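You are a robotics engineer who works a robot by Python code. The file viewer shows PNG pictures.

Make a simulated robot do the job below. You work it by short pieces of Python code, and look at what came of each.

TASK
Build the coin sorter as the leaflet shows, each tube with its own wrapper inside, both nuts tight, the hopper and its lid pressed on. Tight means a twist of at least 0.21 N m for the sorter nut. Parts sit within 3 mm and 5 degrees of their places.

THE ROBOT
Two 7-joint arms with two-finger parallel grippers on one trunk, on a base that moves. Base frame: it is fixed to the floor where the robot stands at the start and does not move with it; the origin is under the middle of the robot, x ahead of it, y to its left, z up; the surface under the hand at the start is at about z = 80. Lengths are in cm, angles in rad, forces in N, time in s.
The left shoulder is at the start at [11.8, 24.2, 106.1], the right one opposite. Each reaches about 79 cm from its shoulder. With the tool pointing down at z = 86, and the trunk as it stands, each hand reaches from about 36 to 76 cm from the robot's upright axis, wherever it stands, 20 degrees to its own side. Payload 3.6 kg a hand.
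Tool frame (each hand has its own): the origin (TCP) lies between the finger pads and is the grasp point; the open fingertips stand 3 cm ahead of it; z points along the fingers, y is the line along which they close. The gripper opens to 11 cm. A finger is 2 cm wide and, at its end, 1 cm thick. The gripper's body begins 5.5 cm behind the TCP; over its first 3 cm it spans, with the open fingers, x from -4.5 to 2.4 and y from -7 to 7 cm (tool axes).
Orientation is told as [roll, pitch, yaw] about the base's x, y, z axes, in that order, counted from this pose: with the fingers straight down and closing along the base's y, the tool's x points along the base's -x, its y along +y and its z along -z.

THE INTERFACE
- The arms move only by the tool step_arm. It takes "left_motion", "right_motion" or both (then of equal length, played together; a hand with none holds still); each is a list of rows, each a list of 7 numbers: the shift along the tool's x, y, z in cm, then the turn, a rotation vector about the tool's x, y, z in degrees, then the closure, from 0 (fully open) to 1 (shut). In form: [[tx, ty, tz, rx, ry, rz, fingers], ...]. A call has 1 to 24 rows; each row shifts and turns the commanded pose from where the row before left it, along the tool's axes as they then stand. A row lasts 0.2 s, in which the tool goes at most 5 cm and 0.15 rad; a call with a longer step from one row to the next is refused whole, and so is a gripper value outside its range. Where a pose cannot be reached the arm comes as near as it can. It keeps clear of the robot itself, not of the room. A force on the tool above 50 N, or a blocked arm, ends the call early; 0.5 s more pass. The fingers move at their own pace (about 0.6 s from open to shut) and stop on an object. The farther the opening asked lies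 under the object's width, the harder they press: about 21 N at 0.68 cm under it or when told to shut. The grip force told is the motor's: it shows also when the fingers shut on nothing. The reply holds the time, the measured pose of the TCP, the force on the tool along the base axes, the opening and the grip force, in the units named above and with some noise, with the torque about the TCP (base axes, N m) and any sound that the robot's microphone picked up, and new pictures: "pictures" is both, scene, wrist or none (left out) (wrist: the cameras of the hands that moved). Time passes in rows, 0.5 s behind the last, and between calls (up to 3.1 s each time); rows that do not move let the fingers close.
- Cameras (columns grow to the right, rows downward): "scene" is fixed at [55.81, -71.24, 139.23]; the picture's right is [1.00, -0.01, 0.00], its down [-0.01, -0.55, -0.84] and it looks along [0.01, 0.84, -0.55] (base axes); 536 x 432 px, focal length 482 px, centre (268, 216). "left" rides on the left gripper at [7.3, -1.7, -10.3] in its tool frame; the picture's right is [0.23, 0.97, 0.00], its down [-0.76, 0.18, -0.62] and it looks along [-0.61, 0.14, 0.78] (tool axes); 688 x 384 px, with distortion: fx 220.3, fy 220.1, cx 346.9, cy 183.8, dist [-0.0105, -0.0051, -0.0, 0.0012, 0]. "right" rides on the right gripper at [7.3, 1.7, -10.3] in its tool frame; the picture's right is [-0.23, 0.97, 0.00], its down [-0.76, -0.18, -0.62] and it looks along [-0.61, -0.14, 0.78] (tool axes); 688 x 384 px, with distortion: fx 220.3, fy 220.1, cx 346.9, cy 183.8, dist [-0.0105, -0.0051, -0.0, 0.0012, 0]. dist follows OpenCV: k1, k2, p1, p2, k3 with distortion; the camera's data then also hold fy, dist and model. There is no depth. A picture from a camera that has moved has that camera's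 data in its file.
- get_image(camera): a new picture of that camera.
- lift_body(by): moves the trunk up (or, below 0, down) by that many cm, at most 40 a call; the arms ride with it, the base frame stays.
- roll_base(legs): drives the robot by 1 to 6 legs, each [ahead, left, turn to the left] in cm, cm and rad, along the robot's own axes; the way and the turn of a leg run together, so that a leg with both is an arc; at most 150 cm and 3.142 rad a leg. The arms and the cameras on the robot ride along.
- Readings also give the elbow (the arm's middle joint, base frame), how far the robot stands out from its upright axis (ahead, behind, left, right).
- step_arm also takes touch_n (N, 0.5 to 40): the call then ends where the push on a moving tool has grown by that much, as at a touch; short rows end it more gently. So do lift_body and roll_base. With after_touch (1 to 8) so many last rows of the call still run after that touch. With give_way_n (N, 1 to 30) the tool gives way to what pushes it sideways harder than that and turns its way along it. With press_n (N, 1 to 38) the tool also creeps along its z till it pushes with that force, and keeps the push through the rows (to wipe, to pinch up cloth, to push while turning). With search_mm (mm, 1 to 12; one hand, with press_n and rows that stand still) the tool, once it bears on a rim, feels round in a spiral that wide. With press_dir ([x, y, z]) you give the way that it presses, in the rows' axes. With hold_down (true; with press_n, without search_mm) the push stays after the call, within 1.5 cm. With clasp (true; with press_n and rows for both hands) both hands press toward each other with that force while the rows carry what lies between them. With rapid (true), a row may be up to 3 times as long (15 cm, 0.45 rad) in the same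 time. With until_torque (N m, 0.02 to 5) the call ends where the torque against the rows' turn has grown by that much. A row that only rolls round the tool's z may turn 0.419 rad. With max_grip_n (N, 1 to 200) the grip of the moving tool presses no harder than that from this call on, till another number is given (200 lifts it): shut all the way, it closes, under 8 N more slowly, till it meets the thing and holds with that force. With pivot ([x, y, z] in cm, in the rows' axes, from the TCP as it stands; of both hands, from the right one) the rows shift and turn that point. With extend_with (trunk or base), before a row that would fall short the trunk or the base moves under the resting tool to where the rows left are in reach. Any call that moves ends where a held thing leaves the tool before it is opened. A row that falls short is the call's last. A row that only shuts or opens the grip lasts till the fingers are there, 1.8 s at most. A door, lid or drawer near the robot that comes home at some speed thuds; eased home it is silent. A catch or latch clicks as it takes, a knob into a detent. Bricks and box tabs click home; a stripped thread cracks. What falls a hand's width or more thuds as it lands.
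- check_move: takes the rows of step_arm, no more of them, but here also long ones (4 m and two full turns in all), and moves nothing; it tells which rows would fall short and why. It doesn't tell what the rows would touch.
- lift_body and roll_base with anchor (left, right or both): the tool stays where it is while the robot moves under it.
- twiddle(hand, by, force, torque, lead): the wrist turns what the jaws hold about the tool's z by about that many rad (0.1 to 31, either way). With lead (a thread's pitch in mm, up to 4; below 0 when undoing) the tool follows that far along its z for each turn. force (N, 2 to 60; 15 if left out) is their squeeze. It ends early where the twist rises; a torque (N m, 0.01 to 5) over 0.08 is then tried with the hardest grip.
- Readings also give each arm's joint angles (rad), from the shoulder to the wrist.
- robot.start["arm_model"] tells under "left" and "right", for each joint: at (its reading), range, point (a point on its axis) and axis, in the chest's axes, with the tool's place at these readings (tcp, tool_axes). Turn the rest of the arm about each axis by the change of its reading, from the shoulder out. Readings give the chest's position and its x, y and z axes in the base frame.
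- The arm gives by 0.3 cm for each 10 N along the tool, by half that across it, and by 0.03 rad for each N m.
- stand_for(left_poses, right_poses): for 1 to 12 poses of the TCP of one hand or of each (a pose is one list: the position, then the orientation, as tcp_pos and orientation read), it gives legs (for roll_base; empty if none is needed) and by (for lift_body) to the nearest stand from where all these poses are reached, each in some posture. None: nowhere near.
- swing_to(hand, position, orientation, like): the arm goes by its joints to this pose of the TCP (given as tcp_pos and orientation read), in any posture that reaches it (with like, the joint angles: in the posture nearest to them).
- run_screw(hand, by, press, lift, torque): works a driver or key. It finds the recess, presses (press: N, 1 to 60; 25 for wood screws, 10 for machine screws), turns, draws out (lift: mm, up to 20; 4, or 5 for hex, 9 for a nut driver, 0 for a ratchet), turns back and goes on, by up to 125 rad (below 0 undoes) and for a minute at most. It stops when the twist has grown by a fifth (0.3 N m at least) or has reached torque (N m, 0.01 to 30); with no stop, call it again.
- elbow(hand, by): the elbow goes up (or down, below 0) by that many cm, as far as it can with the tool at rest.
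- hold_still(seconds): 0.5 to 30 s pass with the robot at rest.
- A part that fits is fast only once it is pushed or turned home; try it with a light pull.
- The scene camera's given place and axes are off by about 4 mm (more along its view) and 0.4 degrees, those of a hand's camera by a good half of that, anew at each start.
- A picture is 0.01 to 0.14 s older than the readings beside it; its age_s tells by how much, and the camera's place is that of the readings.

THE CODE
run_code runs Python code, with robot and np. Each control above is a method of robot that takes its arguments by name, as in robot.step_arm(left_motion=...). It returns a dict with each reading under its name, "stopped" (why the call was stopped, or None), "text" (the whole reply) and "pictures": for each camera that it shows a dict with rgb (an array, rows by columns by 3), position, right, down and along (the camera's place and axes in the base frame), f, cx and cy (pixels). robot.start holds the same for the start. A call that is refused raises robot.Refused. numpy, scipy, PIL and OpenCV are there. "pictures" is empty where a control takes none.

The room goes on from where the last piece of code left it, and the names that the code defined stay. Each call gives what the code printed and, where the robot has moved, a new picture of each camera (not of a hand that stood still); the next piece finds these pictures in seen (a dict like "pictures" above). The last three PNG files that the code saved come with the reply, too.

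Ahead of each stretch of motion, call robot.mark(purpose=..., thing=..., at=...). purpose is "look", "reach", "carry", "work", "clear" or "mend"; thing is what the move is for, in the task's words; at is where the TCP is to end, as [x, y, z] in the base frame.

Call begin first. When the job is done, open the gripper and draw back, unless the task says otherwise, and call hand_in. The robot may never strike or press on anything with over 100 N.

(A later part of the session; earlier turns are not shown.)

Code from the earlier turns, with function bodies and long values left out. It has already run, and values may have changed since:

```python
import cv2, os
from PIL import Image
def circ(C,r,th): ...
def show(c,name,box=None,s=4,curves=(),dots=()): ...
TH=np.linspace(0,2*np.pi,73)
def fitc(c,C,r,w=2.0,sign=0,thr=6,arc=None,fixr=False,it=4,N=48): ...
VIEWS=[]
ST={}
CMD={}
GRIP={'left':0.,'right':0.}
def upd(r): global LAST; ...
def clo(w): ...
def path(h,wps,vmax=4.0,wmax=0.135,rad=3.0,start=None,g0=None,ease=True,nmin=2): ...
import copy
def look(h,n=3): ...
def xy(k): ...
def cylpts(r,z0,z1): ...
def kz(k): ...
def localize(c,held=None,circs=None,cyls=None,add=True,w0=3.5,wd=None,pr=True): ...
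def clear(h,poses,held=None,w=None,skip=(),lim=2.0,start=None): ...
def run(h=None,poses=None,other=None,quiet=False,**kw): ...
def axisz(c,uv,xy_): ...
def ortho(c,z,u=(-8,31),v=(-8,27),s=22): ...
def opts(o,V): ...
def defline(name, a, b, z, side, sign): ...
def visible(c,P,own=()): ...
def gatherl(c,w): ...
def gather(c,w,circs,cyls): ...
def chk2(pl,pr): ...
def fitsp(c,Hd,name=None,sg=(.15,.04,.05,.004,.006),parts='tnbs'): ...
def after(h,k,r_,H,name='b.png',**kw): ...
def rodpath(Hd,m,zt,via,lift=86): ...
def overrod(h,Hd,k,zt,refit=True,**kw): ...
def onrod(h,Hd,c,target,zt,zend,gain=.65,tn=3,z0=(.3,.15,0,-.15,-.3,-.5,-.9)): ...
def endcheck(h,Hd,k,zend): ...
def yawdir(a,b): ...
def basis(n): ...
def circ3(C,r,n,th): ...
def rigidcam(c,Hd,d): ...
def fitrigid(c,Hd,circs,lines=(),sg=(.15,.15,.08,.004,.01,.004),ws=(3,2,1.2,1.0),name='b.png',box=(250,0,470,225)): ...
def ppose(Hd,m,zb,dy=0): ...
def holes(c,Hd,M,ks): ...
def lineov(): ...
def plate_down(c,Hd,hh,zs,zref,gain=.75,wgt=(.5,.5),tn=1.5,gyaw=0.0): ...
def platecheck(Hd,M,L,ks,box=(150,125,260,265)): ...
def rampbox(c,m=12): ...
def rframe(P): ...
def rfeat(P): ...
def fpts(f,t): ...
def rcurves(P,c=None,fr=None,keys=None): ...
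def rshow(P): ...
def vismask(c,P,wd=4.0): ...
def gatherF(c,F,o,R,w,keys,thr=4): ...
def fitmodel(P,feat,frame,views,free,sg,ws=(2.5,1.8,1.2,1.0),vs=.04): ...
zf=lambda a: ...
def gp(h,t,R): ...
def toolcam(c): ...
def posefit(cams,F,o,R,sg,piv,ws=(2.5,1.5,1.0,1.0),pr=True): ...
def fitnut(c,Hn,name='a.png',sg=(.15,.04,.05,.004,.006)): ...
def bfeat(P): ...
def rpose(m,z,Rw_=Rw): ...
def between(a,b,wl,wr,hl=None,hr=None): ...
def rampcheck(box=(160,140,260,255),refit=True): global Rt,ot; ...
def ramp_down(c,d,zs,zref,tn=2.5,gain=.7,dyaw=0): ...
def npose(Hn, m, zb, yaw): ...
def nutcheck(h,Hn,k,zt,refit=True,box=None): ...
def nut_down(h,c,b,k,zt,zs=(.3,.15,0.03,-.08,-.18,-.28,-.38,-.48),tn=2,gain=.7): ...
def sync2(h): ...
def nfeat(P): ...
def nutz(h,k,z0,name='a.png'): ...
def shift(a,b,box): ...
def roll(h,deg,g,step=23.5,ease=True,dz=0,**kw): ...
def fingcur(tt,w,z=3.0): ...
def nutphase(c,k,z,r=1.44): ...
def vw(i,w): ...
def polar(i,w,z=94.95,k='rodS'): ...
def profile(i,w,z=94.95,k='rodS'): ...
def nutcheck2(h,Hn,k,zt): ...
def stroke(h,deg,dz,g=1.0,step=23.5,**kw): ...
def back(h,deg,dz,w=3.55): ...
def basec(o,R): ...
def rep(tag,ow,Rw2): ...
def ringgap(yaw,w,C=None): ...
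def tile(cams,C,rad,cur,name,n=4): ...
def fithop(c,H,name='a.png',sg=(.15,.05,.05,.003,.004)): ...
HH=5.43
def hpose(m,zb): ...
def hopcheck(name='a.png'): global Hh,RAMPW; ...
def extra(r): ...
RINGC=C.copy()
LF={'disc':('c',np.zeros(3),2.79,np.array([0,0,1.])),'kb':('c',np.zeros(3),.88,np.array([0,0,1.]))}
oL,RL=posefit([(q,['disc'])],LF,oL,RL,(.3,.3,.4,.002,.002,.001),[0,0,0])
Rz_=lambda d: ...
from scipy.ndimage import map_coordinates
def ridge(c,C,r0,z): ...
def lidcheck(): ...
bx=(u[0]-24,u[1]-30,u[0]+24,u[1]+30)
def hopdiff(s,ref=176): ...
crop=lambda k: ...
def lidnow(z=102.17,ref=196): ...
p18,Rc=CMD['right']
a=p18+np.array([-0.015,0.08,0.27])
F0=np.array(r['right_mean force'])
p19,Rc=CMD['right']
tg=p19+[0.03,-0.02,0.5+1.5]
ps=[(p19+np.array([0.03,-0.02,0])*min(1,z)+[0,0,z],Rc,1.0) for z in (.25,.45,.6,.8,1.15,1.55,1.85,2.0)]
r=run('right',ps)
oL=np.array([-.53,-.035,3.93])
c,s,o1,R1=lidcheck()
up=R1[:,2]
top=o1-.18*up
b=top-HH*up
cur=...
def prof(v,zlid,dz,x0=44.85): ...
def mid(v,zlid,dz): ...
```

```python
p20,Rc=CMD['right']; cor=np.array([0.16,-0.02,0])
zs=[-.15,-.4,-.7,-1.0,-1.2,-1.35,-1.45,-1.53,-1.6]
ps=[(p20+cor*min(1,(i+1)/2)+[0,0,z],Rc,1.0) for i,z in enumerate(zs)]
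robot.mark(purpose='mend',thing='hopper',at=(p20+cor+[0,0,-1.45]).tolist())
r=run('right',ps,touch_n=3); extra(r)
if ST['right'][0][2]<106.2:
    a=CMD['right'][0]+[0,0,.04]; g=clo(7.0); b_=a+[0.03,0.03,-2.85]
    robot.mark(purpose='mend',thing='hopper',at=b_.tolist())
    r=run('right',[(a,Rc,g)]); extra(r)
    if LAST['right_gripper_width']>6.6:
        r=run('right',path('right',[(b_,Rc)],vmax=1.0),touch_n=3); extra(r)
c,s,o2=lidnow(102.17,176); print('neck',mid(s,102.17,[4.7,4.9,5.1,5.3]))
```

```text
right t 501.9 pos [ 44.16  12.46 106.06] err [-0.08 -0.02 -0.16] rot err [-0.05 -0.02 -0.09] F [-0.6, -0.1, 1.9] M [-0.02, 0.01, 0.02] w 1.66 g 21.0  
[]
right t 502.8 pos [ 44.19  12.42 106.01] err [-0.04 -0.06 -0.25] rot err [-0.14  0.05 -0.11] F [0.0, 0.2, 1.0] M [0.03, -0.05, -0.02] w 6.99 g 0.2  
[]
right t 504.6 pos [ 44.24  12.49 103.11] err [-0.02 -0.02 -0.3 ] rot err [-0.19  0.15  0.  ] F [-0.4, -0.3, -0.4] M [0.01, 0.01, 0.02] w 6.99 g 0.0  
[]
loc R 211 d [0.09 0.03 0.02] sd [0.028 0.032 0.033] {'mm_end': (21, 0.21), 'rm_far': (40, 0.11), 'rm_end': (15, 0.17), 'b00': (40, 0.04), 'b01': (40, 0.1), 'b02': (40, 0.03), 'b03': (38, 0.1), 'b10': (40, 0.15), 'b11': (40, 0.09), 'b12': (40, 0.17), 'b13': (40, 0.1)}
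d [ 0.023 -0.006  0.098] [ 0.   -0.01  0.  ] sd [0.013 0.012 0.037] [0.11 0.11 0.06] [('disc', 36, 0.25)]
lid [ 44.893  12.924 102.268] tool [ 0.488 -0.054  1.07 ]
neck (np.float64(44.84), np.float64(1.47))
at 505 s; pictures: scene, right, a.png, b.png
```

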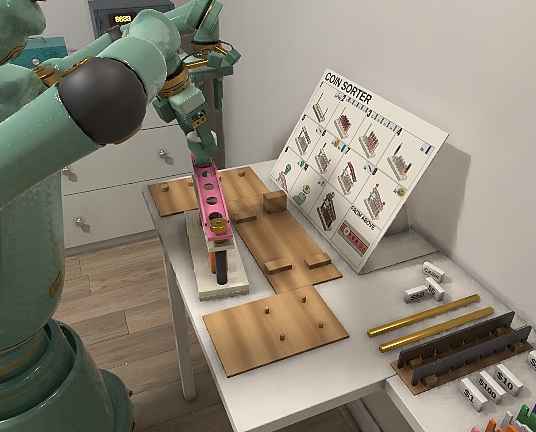

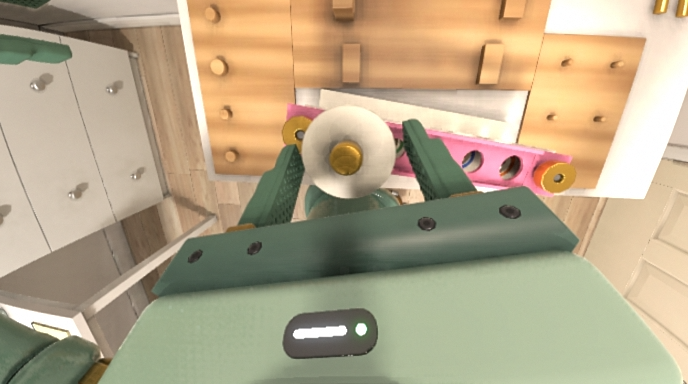

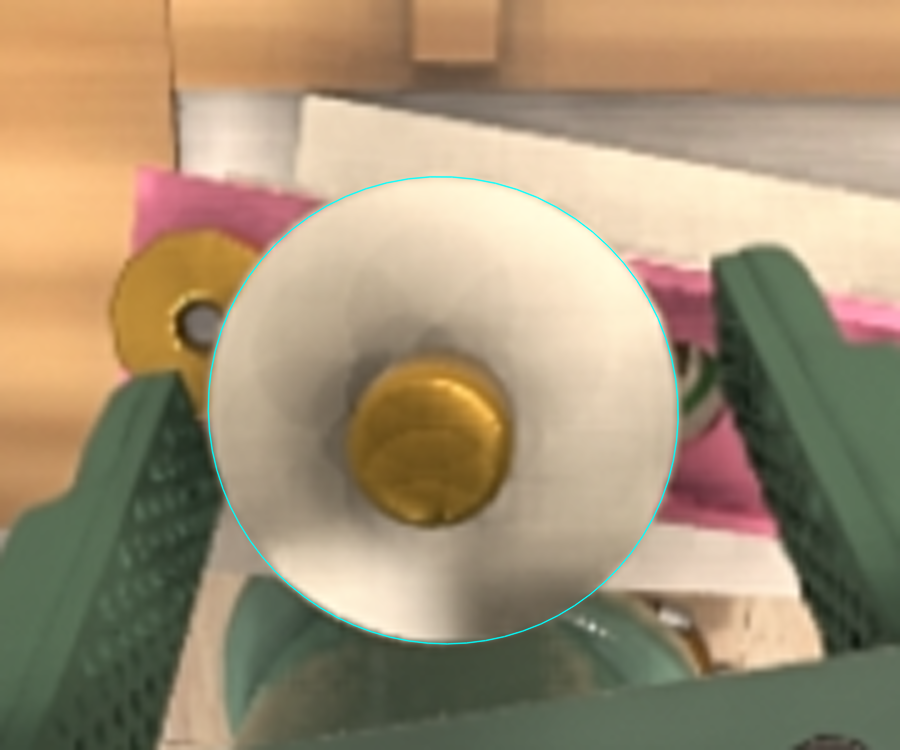

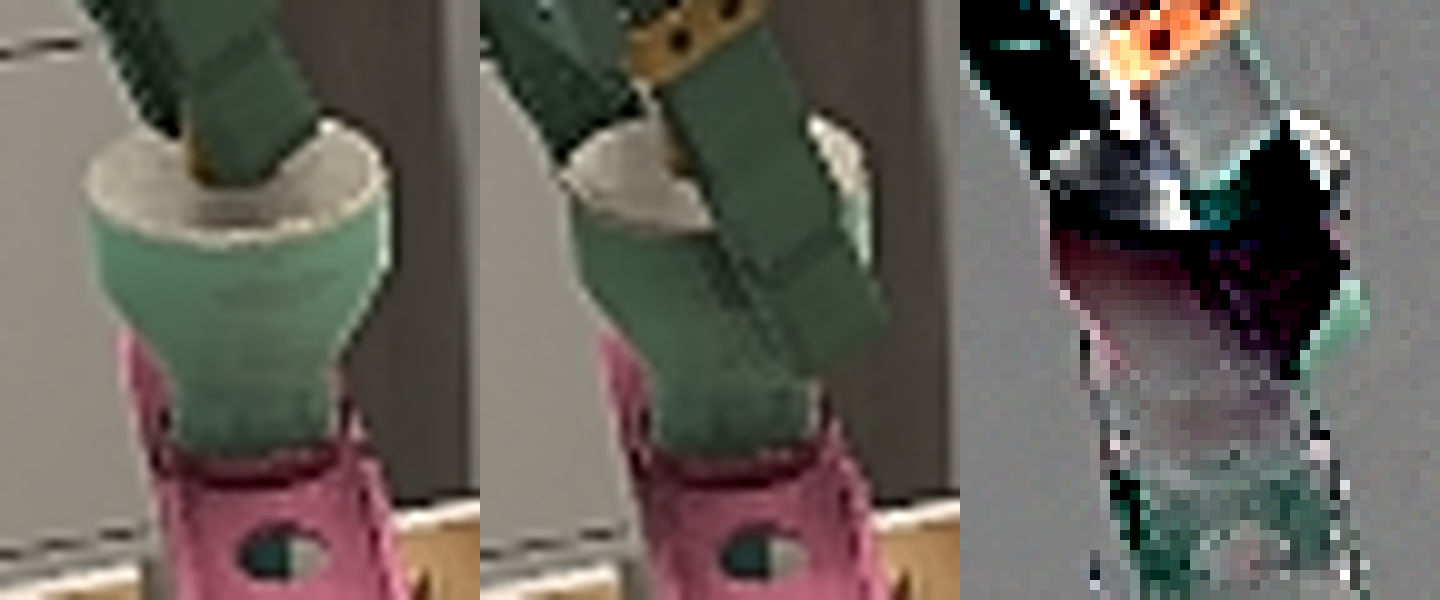

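```python
a,Rc=CMD['right']
robot.mark(purpose='mend',thing='hopper',at=a.tolist())
r=run('right',[(a,Rc,1.0)]*4,max_grip_n=200); extra(r); print(r.get('right_mean force'))
F0=np.array(r['right_mean force'])
if np.hypot(*F0[:2])<3:
    zs=[-.1,-.2,-.3,-.38,-.45]
    ps=[(a+[0.03*(-z/.45),0,z],Rc,1.0) for z in zs]; ps+=[ps[-1]]*4
    robot.mark(purpose='work',thing='hopper',at=(a-[0,0,.1]).tolist())
    r=run('right',ps); extra(r); print(r.get('right_mean force'))
c,s,o2=lidnow(102.17,196)
```

```text
right t 505.7 pos [ 44.29  12.58 103.14] err [ 0.02  0.07 -0.27] rot err [-0.24  0.09 -0.06] F [-0.2, -0.6, 2.8] M [-0.02, -0.02, 0.0] w 5.46 g 20.7  
[]
[0.17, 0.0, 0.83]
right t 507.6 pos [ 44.3   12.55 103.  ] err [0.   0.04 0.04] rot err [-0.23 -0.01  0.  ] F [0.2, -0.2, 8.2] M [-0.13, -0.07, 0.02] w 5.46 g 21.4  
['heard: snap']
[-0.58, -0.05, 8.59]
loc R 213 d [0.07 0.06 0.01] sd [0.028 0.032 0.033] {'mm_end': (21, 0.26), 'rm_far': (40, 0.14), 'rm_end': (15, 0.09), 'b00': (40, 0.12), 'b01': (40, 0.12), 'b02': (40, 0.01), 'b03': (38, 0.09), 'b10': (40, 0.16), 'b11': (40, 0.07), 'b12': (40, 0.08), 'b13': (40, 0.1)}
d [ 0.021  0.012 -0.045] [-0.   -0.01 -0.  ] sd [0.011 0.012 0.034] [0.11 0.11 0.06] [('disc', 27, 0.16)]
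lid [ 44.891  12.942 102.125] tool [ 0.423 -0.038  1.103]
at 508 s; pictures: scene, right, a.png, b.png
```

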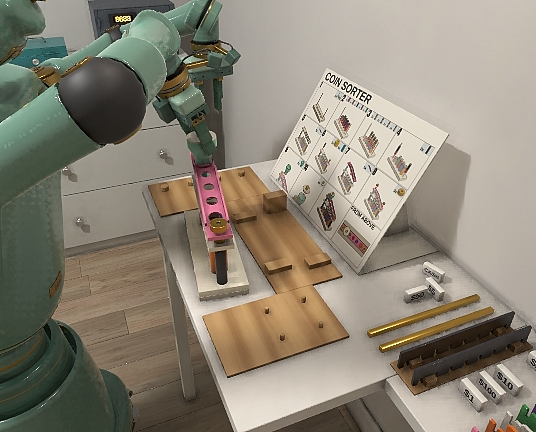

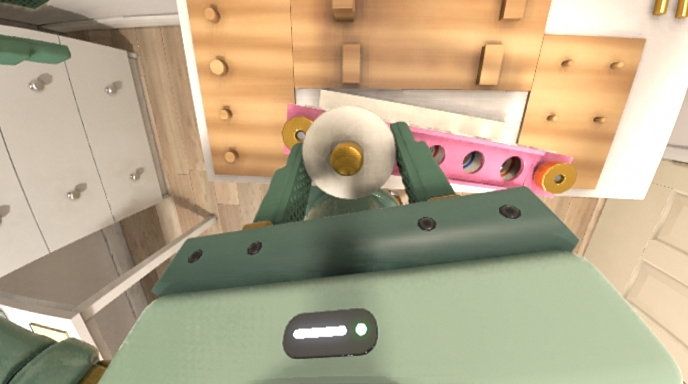

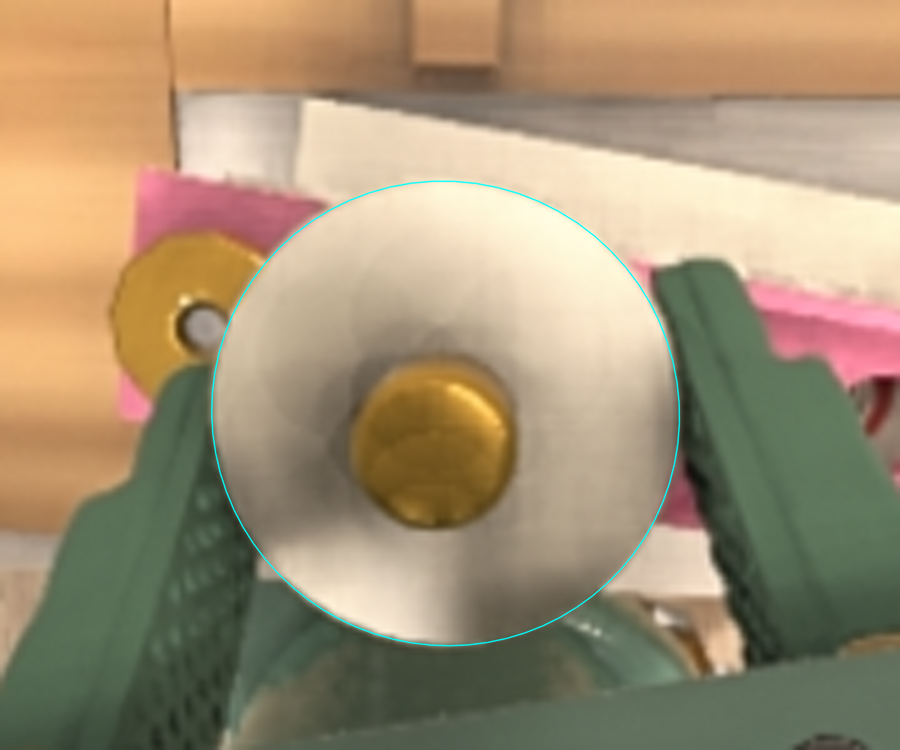

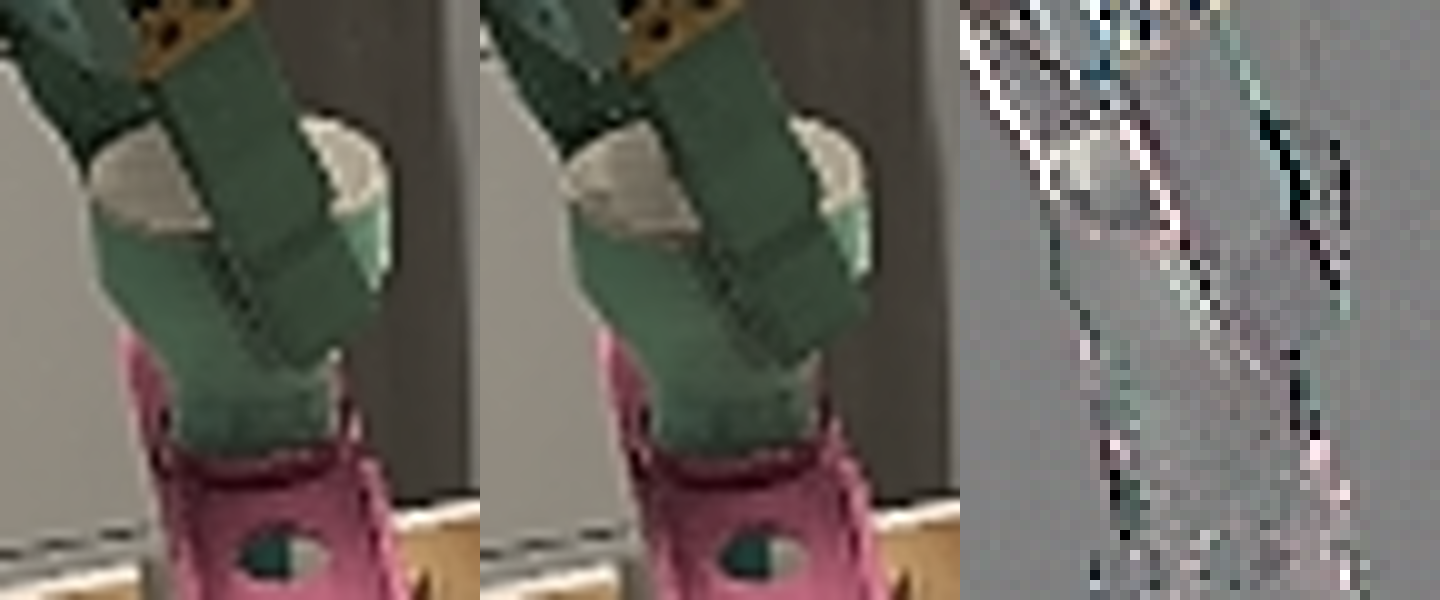

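```python
p21,Rc=CMD['right']; end=np.array([41.,1.,117.])
robot.mark(purpose='clear',thing='hopper',at=end.tolist())
r=run('right',[(p21,Rc,clo(7.8))]); extra(r); heard=[l for l in r['text'].split('\n') if l.startswith('heard')]
if not heard and LAST['right_gripper_width']>7.4:
    ps=path('right',[(p21+[-0.5,-0.4,6.5],Rc,clo(9)),(end,Rc,0.0)],vmax=3.5,rad=2.5)
    clear('right',ps,None,None,skip=('lid','knob','stH','stL'))
    pl,Rl=CMD['left']; gl=GRIP['left']; n=len(ps)
    r=run('right',ps,other=('left',[(pl,Rl,gl*max(0,1-(i+1)/4)) for i in range(n)])); extra(r)
c=look('right',6); s=look('scene',12); hopdiff(s,176)
print('neck',mid(s,102.17,[4.7,4.9,5.1,5.3]),'top',mid(s,102.17,[1.2,1.4,1.6]))
show(s,'a.png',(150,100,300,320),5)
```

```text
right t 508.6 pos [ 44.34  12.53 102.89] err [ 0.05  0.02 -0.07] rot err [-0.25 -0.09  0.02] F [0.7, -0.3, -0.7] M [-0.02, -0.01, 0.0] w 7.75 g 0.1  
[]
clearance {'H/fing': 1.0, 'zmin/fing': 100.11}
right t 510.7 pos [ 40.92   0.87 116.65] err [-0.08 -0.13 -0.35] rot err [-0.1  -0.28  0.11] F [-0.4, -0.7, 0.2] M [-0.02, 0.03, -0.01] w 10.86 g 0.1  
left t 510.7 pos [43.95 40.01 99.93] err [-0.05  0.01 -0.07] rot err [-0.02  0.26  0.37] F [0.7, -0.8, 0.3] M [0.0, -0.04, -0.03] w 10.99 g 0.0  
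[]
neck (np.float64(44.81), np.float64(1.46)) top (np.float64(44.82), np.float64(3.05))
at 511 s; pictures: scene, right, left, b.png, a.png
```

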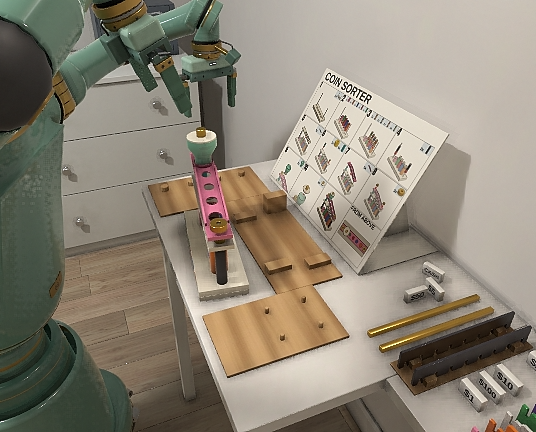

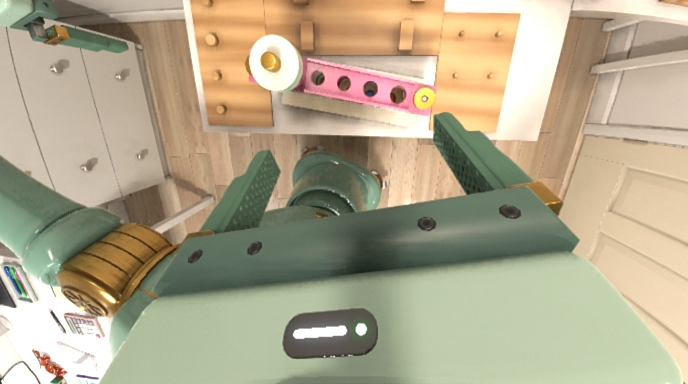

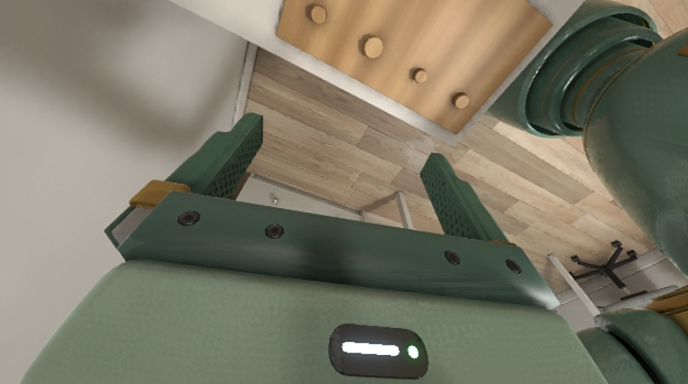

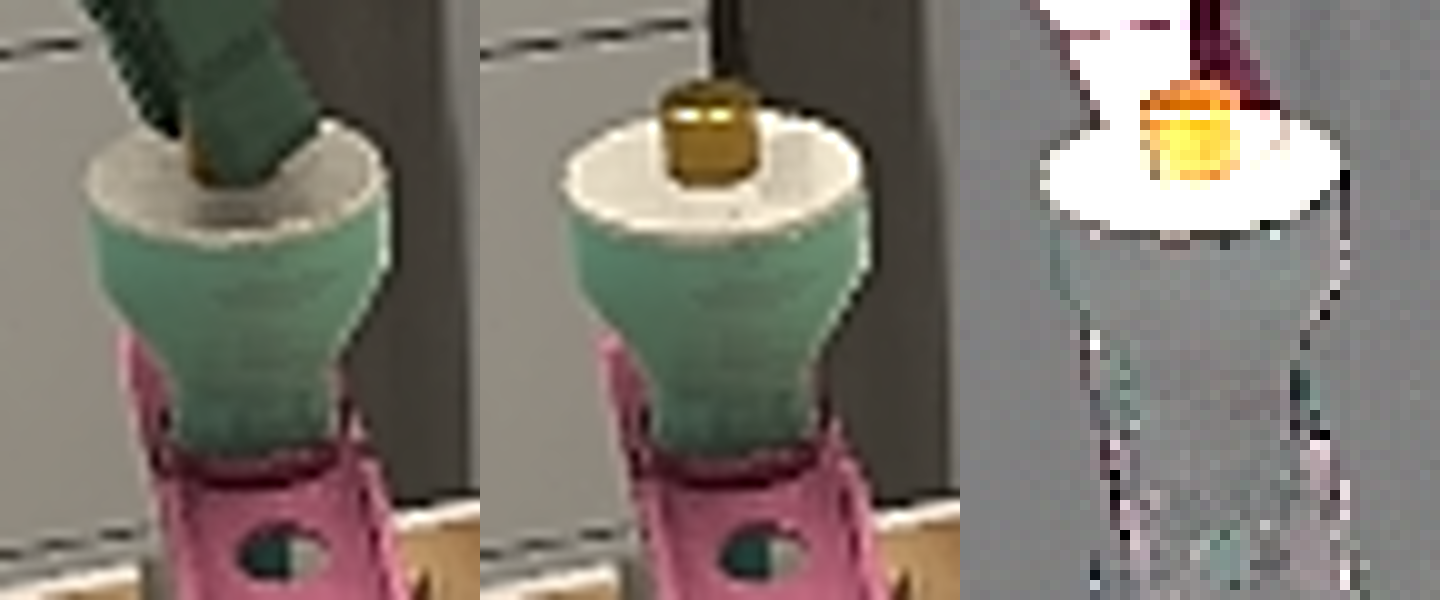

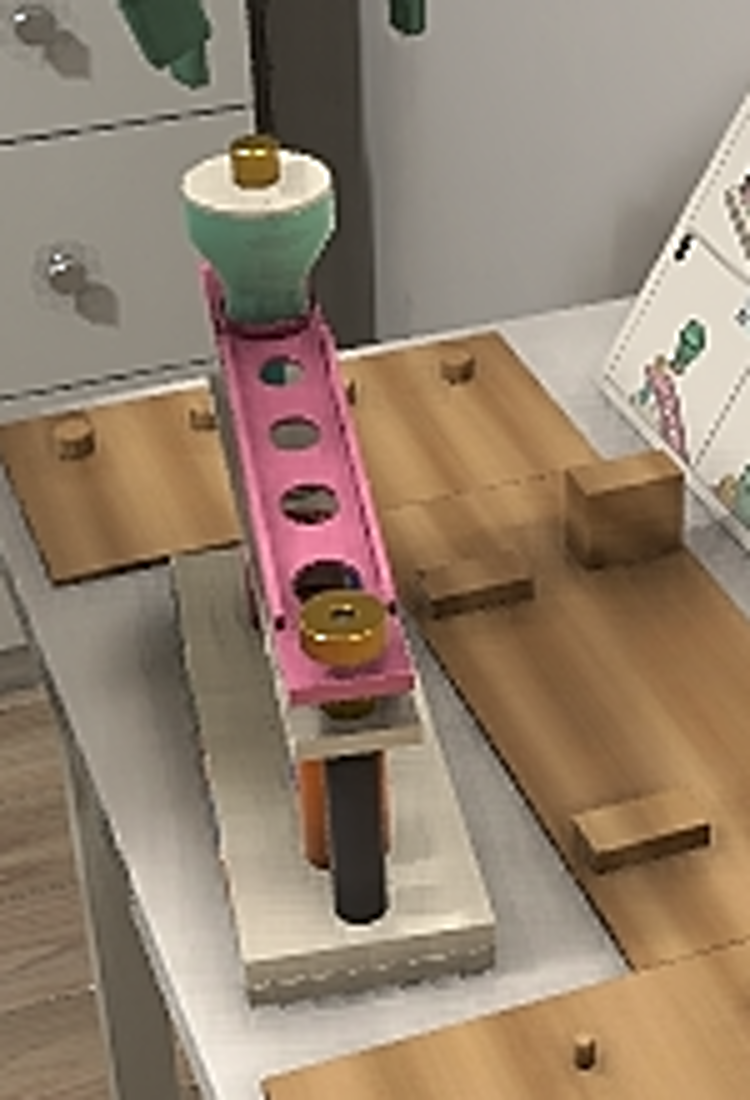

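```python
localize(c,pr=False)
def rect(v,C,r=2.0,n=260):
    g=np.linspace(-r,r,n); X,Y=np.meshgrid(g,-g); uv=v.proj(np.c_[C[0]+X.ravel(),C[1]+Y.ravel(),np.full(n*n,C[2])]).reshape(n,n,2).astype(np.float32)
    return cv2.remap(v.rgb,uv[...,0],uv[...,1],cv2.INTER_CUBIC)
ids=[169,191,205,211,213]
Image.fromarray(np.vstack([np.hstack([rect(VIEWS[k],[*xy(n),z]) for k in ids]) for n,z in (('rL',98.0),('rS',95.0))])).save('a.png')
def phase(v,C):
    cB=copy.copy(v); cB.mask=np.zeros((384,688),np.uint8)
    f=fitc(cB,C,1.45,w=1.5,N=120)
    return None if f is None else (f['C'].round(2),round(f['r'],2))
for k in (169,213): print(k,phase(VIEWS[k],[*xy('rS'),95.0]),phase(VIEWS[k],[*xy('rL'),98.0]))
o3,R3=posefit([(c,['disc'])],LF,np.array([44.86,12.94,102.16]),np.eye(3),(.15,.15,.15,.002,.002,.001),[0,0,0],ws=(2,1,1)); print('lid',o3)
show(c,'b.png',(220,20,460,140),6)
print(robot.hold_still(seconds=0.5)['text'].split('\n')[-3:])
```

```text
169 (array([49.18, -5.36, 95.  ]), np.float64(1.46)) (array([43.98, 17.09, 98.  ]), np.float64(1.41))
213 (array([49.15, -5.3 , 95.  ]), np.float64(1.47)) (array([43.96, 16.97, 98.  ]), np.float64(1.47))
d [ 0.017 -0.02   0.184] [0.01 0.   0.  ] sd [0.018 0.044 0.092] [0.11 0.11 0.06] [('disc', 40, 0.19)]
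lid [ 44.877  12.92  102.344]
['stands out: [52.2, 27.0, 60.7, 36.6]', 'chest position: [9.89, -0.04, 106.67]', 'chest axes: [[0.9617, -0.0001, -0.2742], [0.0, 1.0, -0.0002], [0.2742, 0.0002, 0.9617]]']
at 511 s; pictures: scene, a.png, b.png
```

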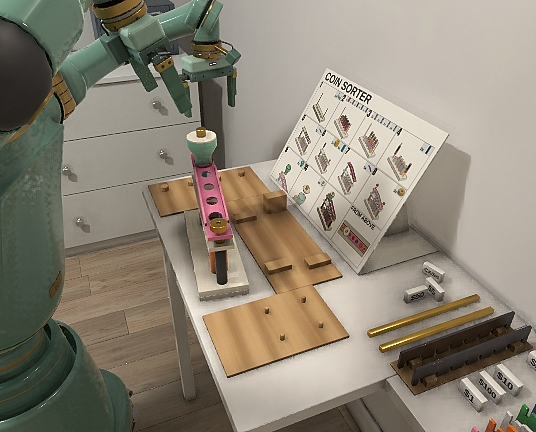

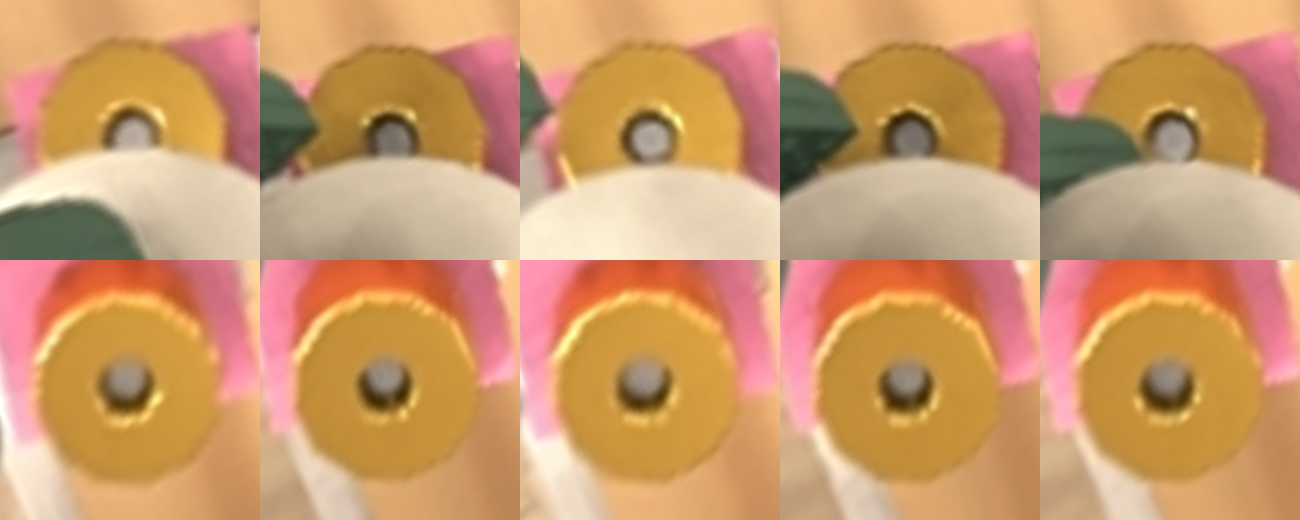

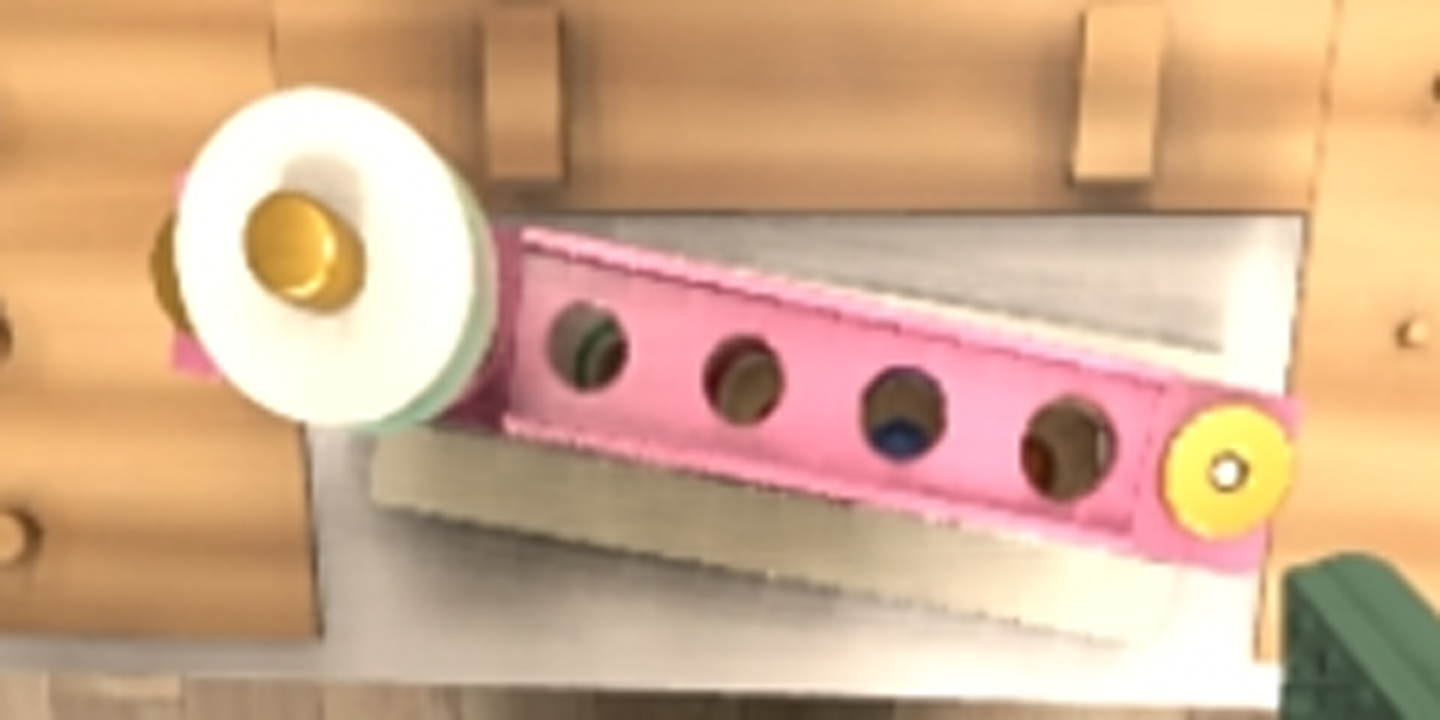

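```python
s=look('scene',16)
refs={'snapped':176,'lid loose':206,'both 1 mm high':212,'snapped, gripped':214,'now':s.id}
u=s.proj([44.86,12.94,100.5]); x0,y0=int(u[0])-19,int(u[1])-21
ims=[]
for n,k in refs.items():
    v=VIEWS[k]; im=cv2.resize(np.ascontiguousarray(v.rgb[y0:y0+46,x0:x0+38]),None,fx=8,fy=8,interpolation=cv2.INTER_CUBIC); cv2.putText(im,n,(4,360),0,.6,(255,255,0),1); ims.append(im)
    th=np.radians(np.linspace(195,240,12)); g=v.rgb.astype(float); zs=np.linspace(101.4,102.4,101); pr=[]
    for z in zs:
        uv=v.proj(circ([44.85,12.94,z],2.8,th)); pr.append(map_coordinates(g[...,1]-g[...,0],[uv[:,1],uv[:,0]],order=1).mean())
    pr=np.array(pr); m=(pr[:20].mean()+pr[-12:].mean())/2; i=np.argmax(pr<m)
    lum=[map_coordinates(g.mean(2),v.proj(circ([44.85,12.94,z],2.8,th)).T[::-1],order=1).mean() for z in zs]
    print(n,'green ends at z',zs[i].round(2),'seam darkness',round(min(lum[30:80])/np.mean(lum[:15]),2))
Image.fromarray(np.hstack(ims)).save('a.png')
```

```text
snapped green ends at z 102.0 seam darkness 1.0
lid loose green ends at z 102.04 seam darkness 0.96
both 1 mm high green ends at z 102.05 seam darkness 0.96
snapped, gripped green ends at z 101.96 seam darkness 0.98
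now green ends at z 101.98 seam darkness 1.0
at 511 s; pictures: a.png
```

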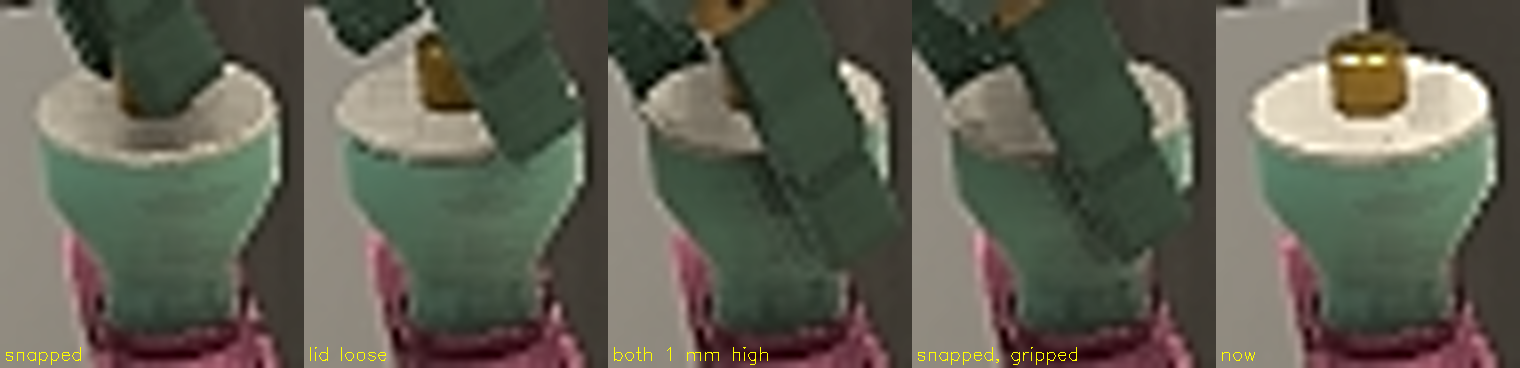

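Request:
hand_in()

```text
Handed in.
```

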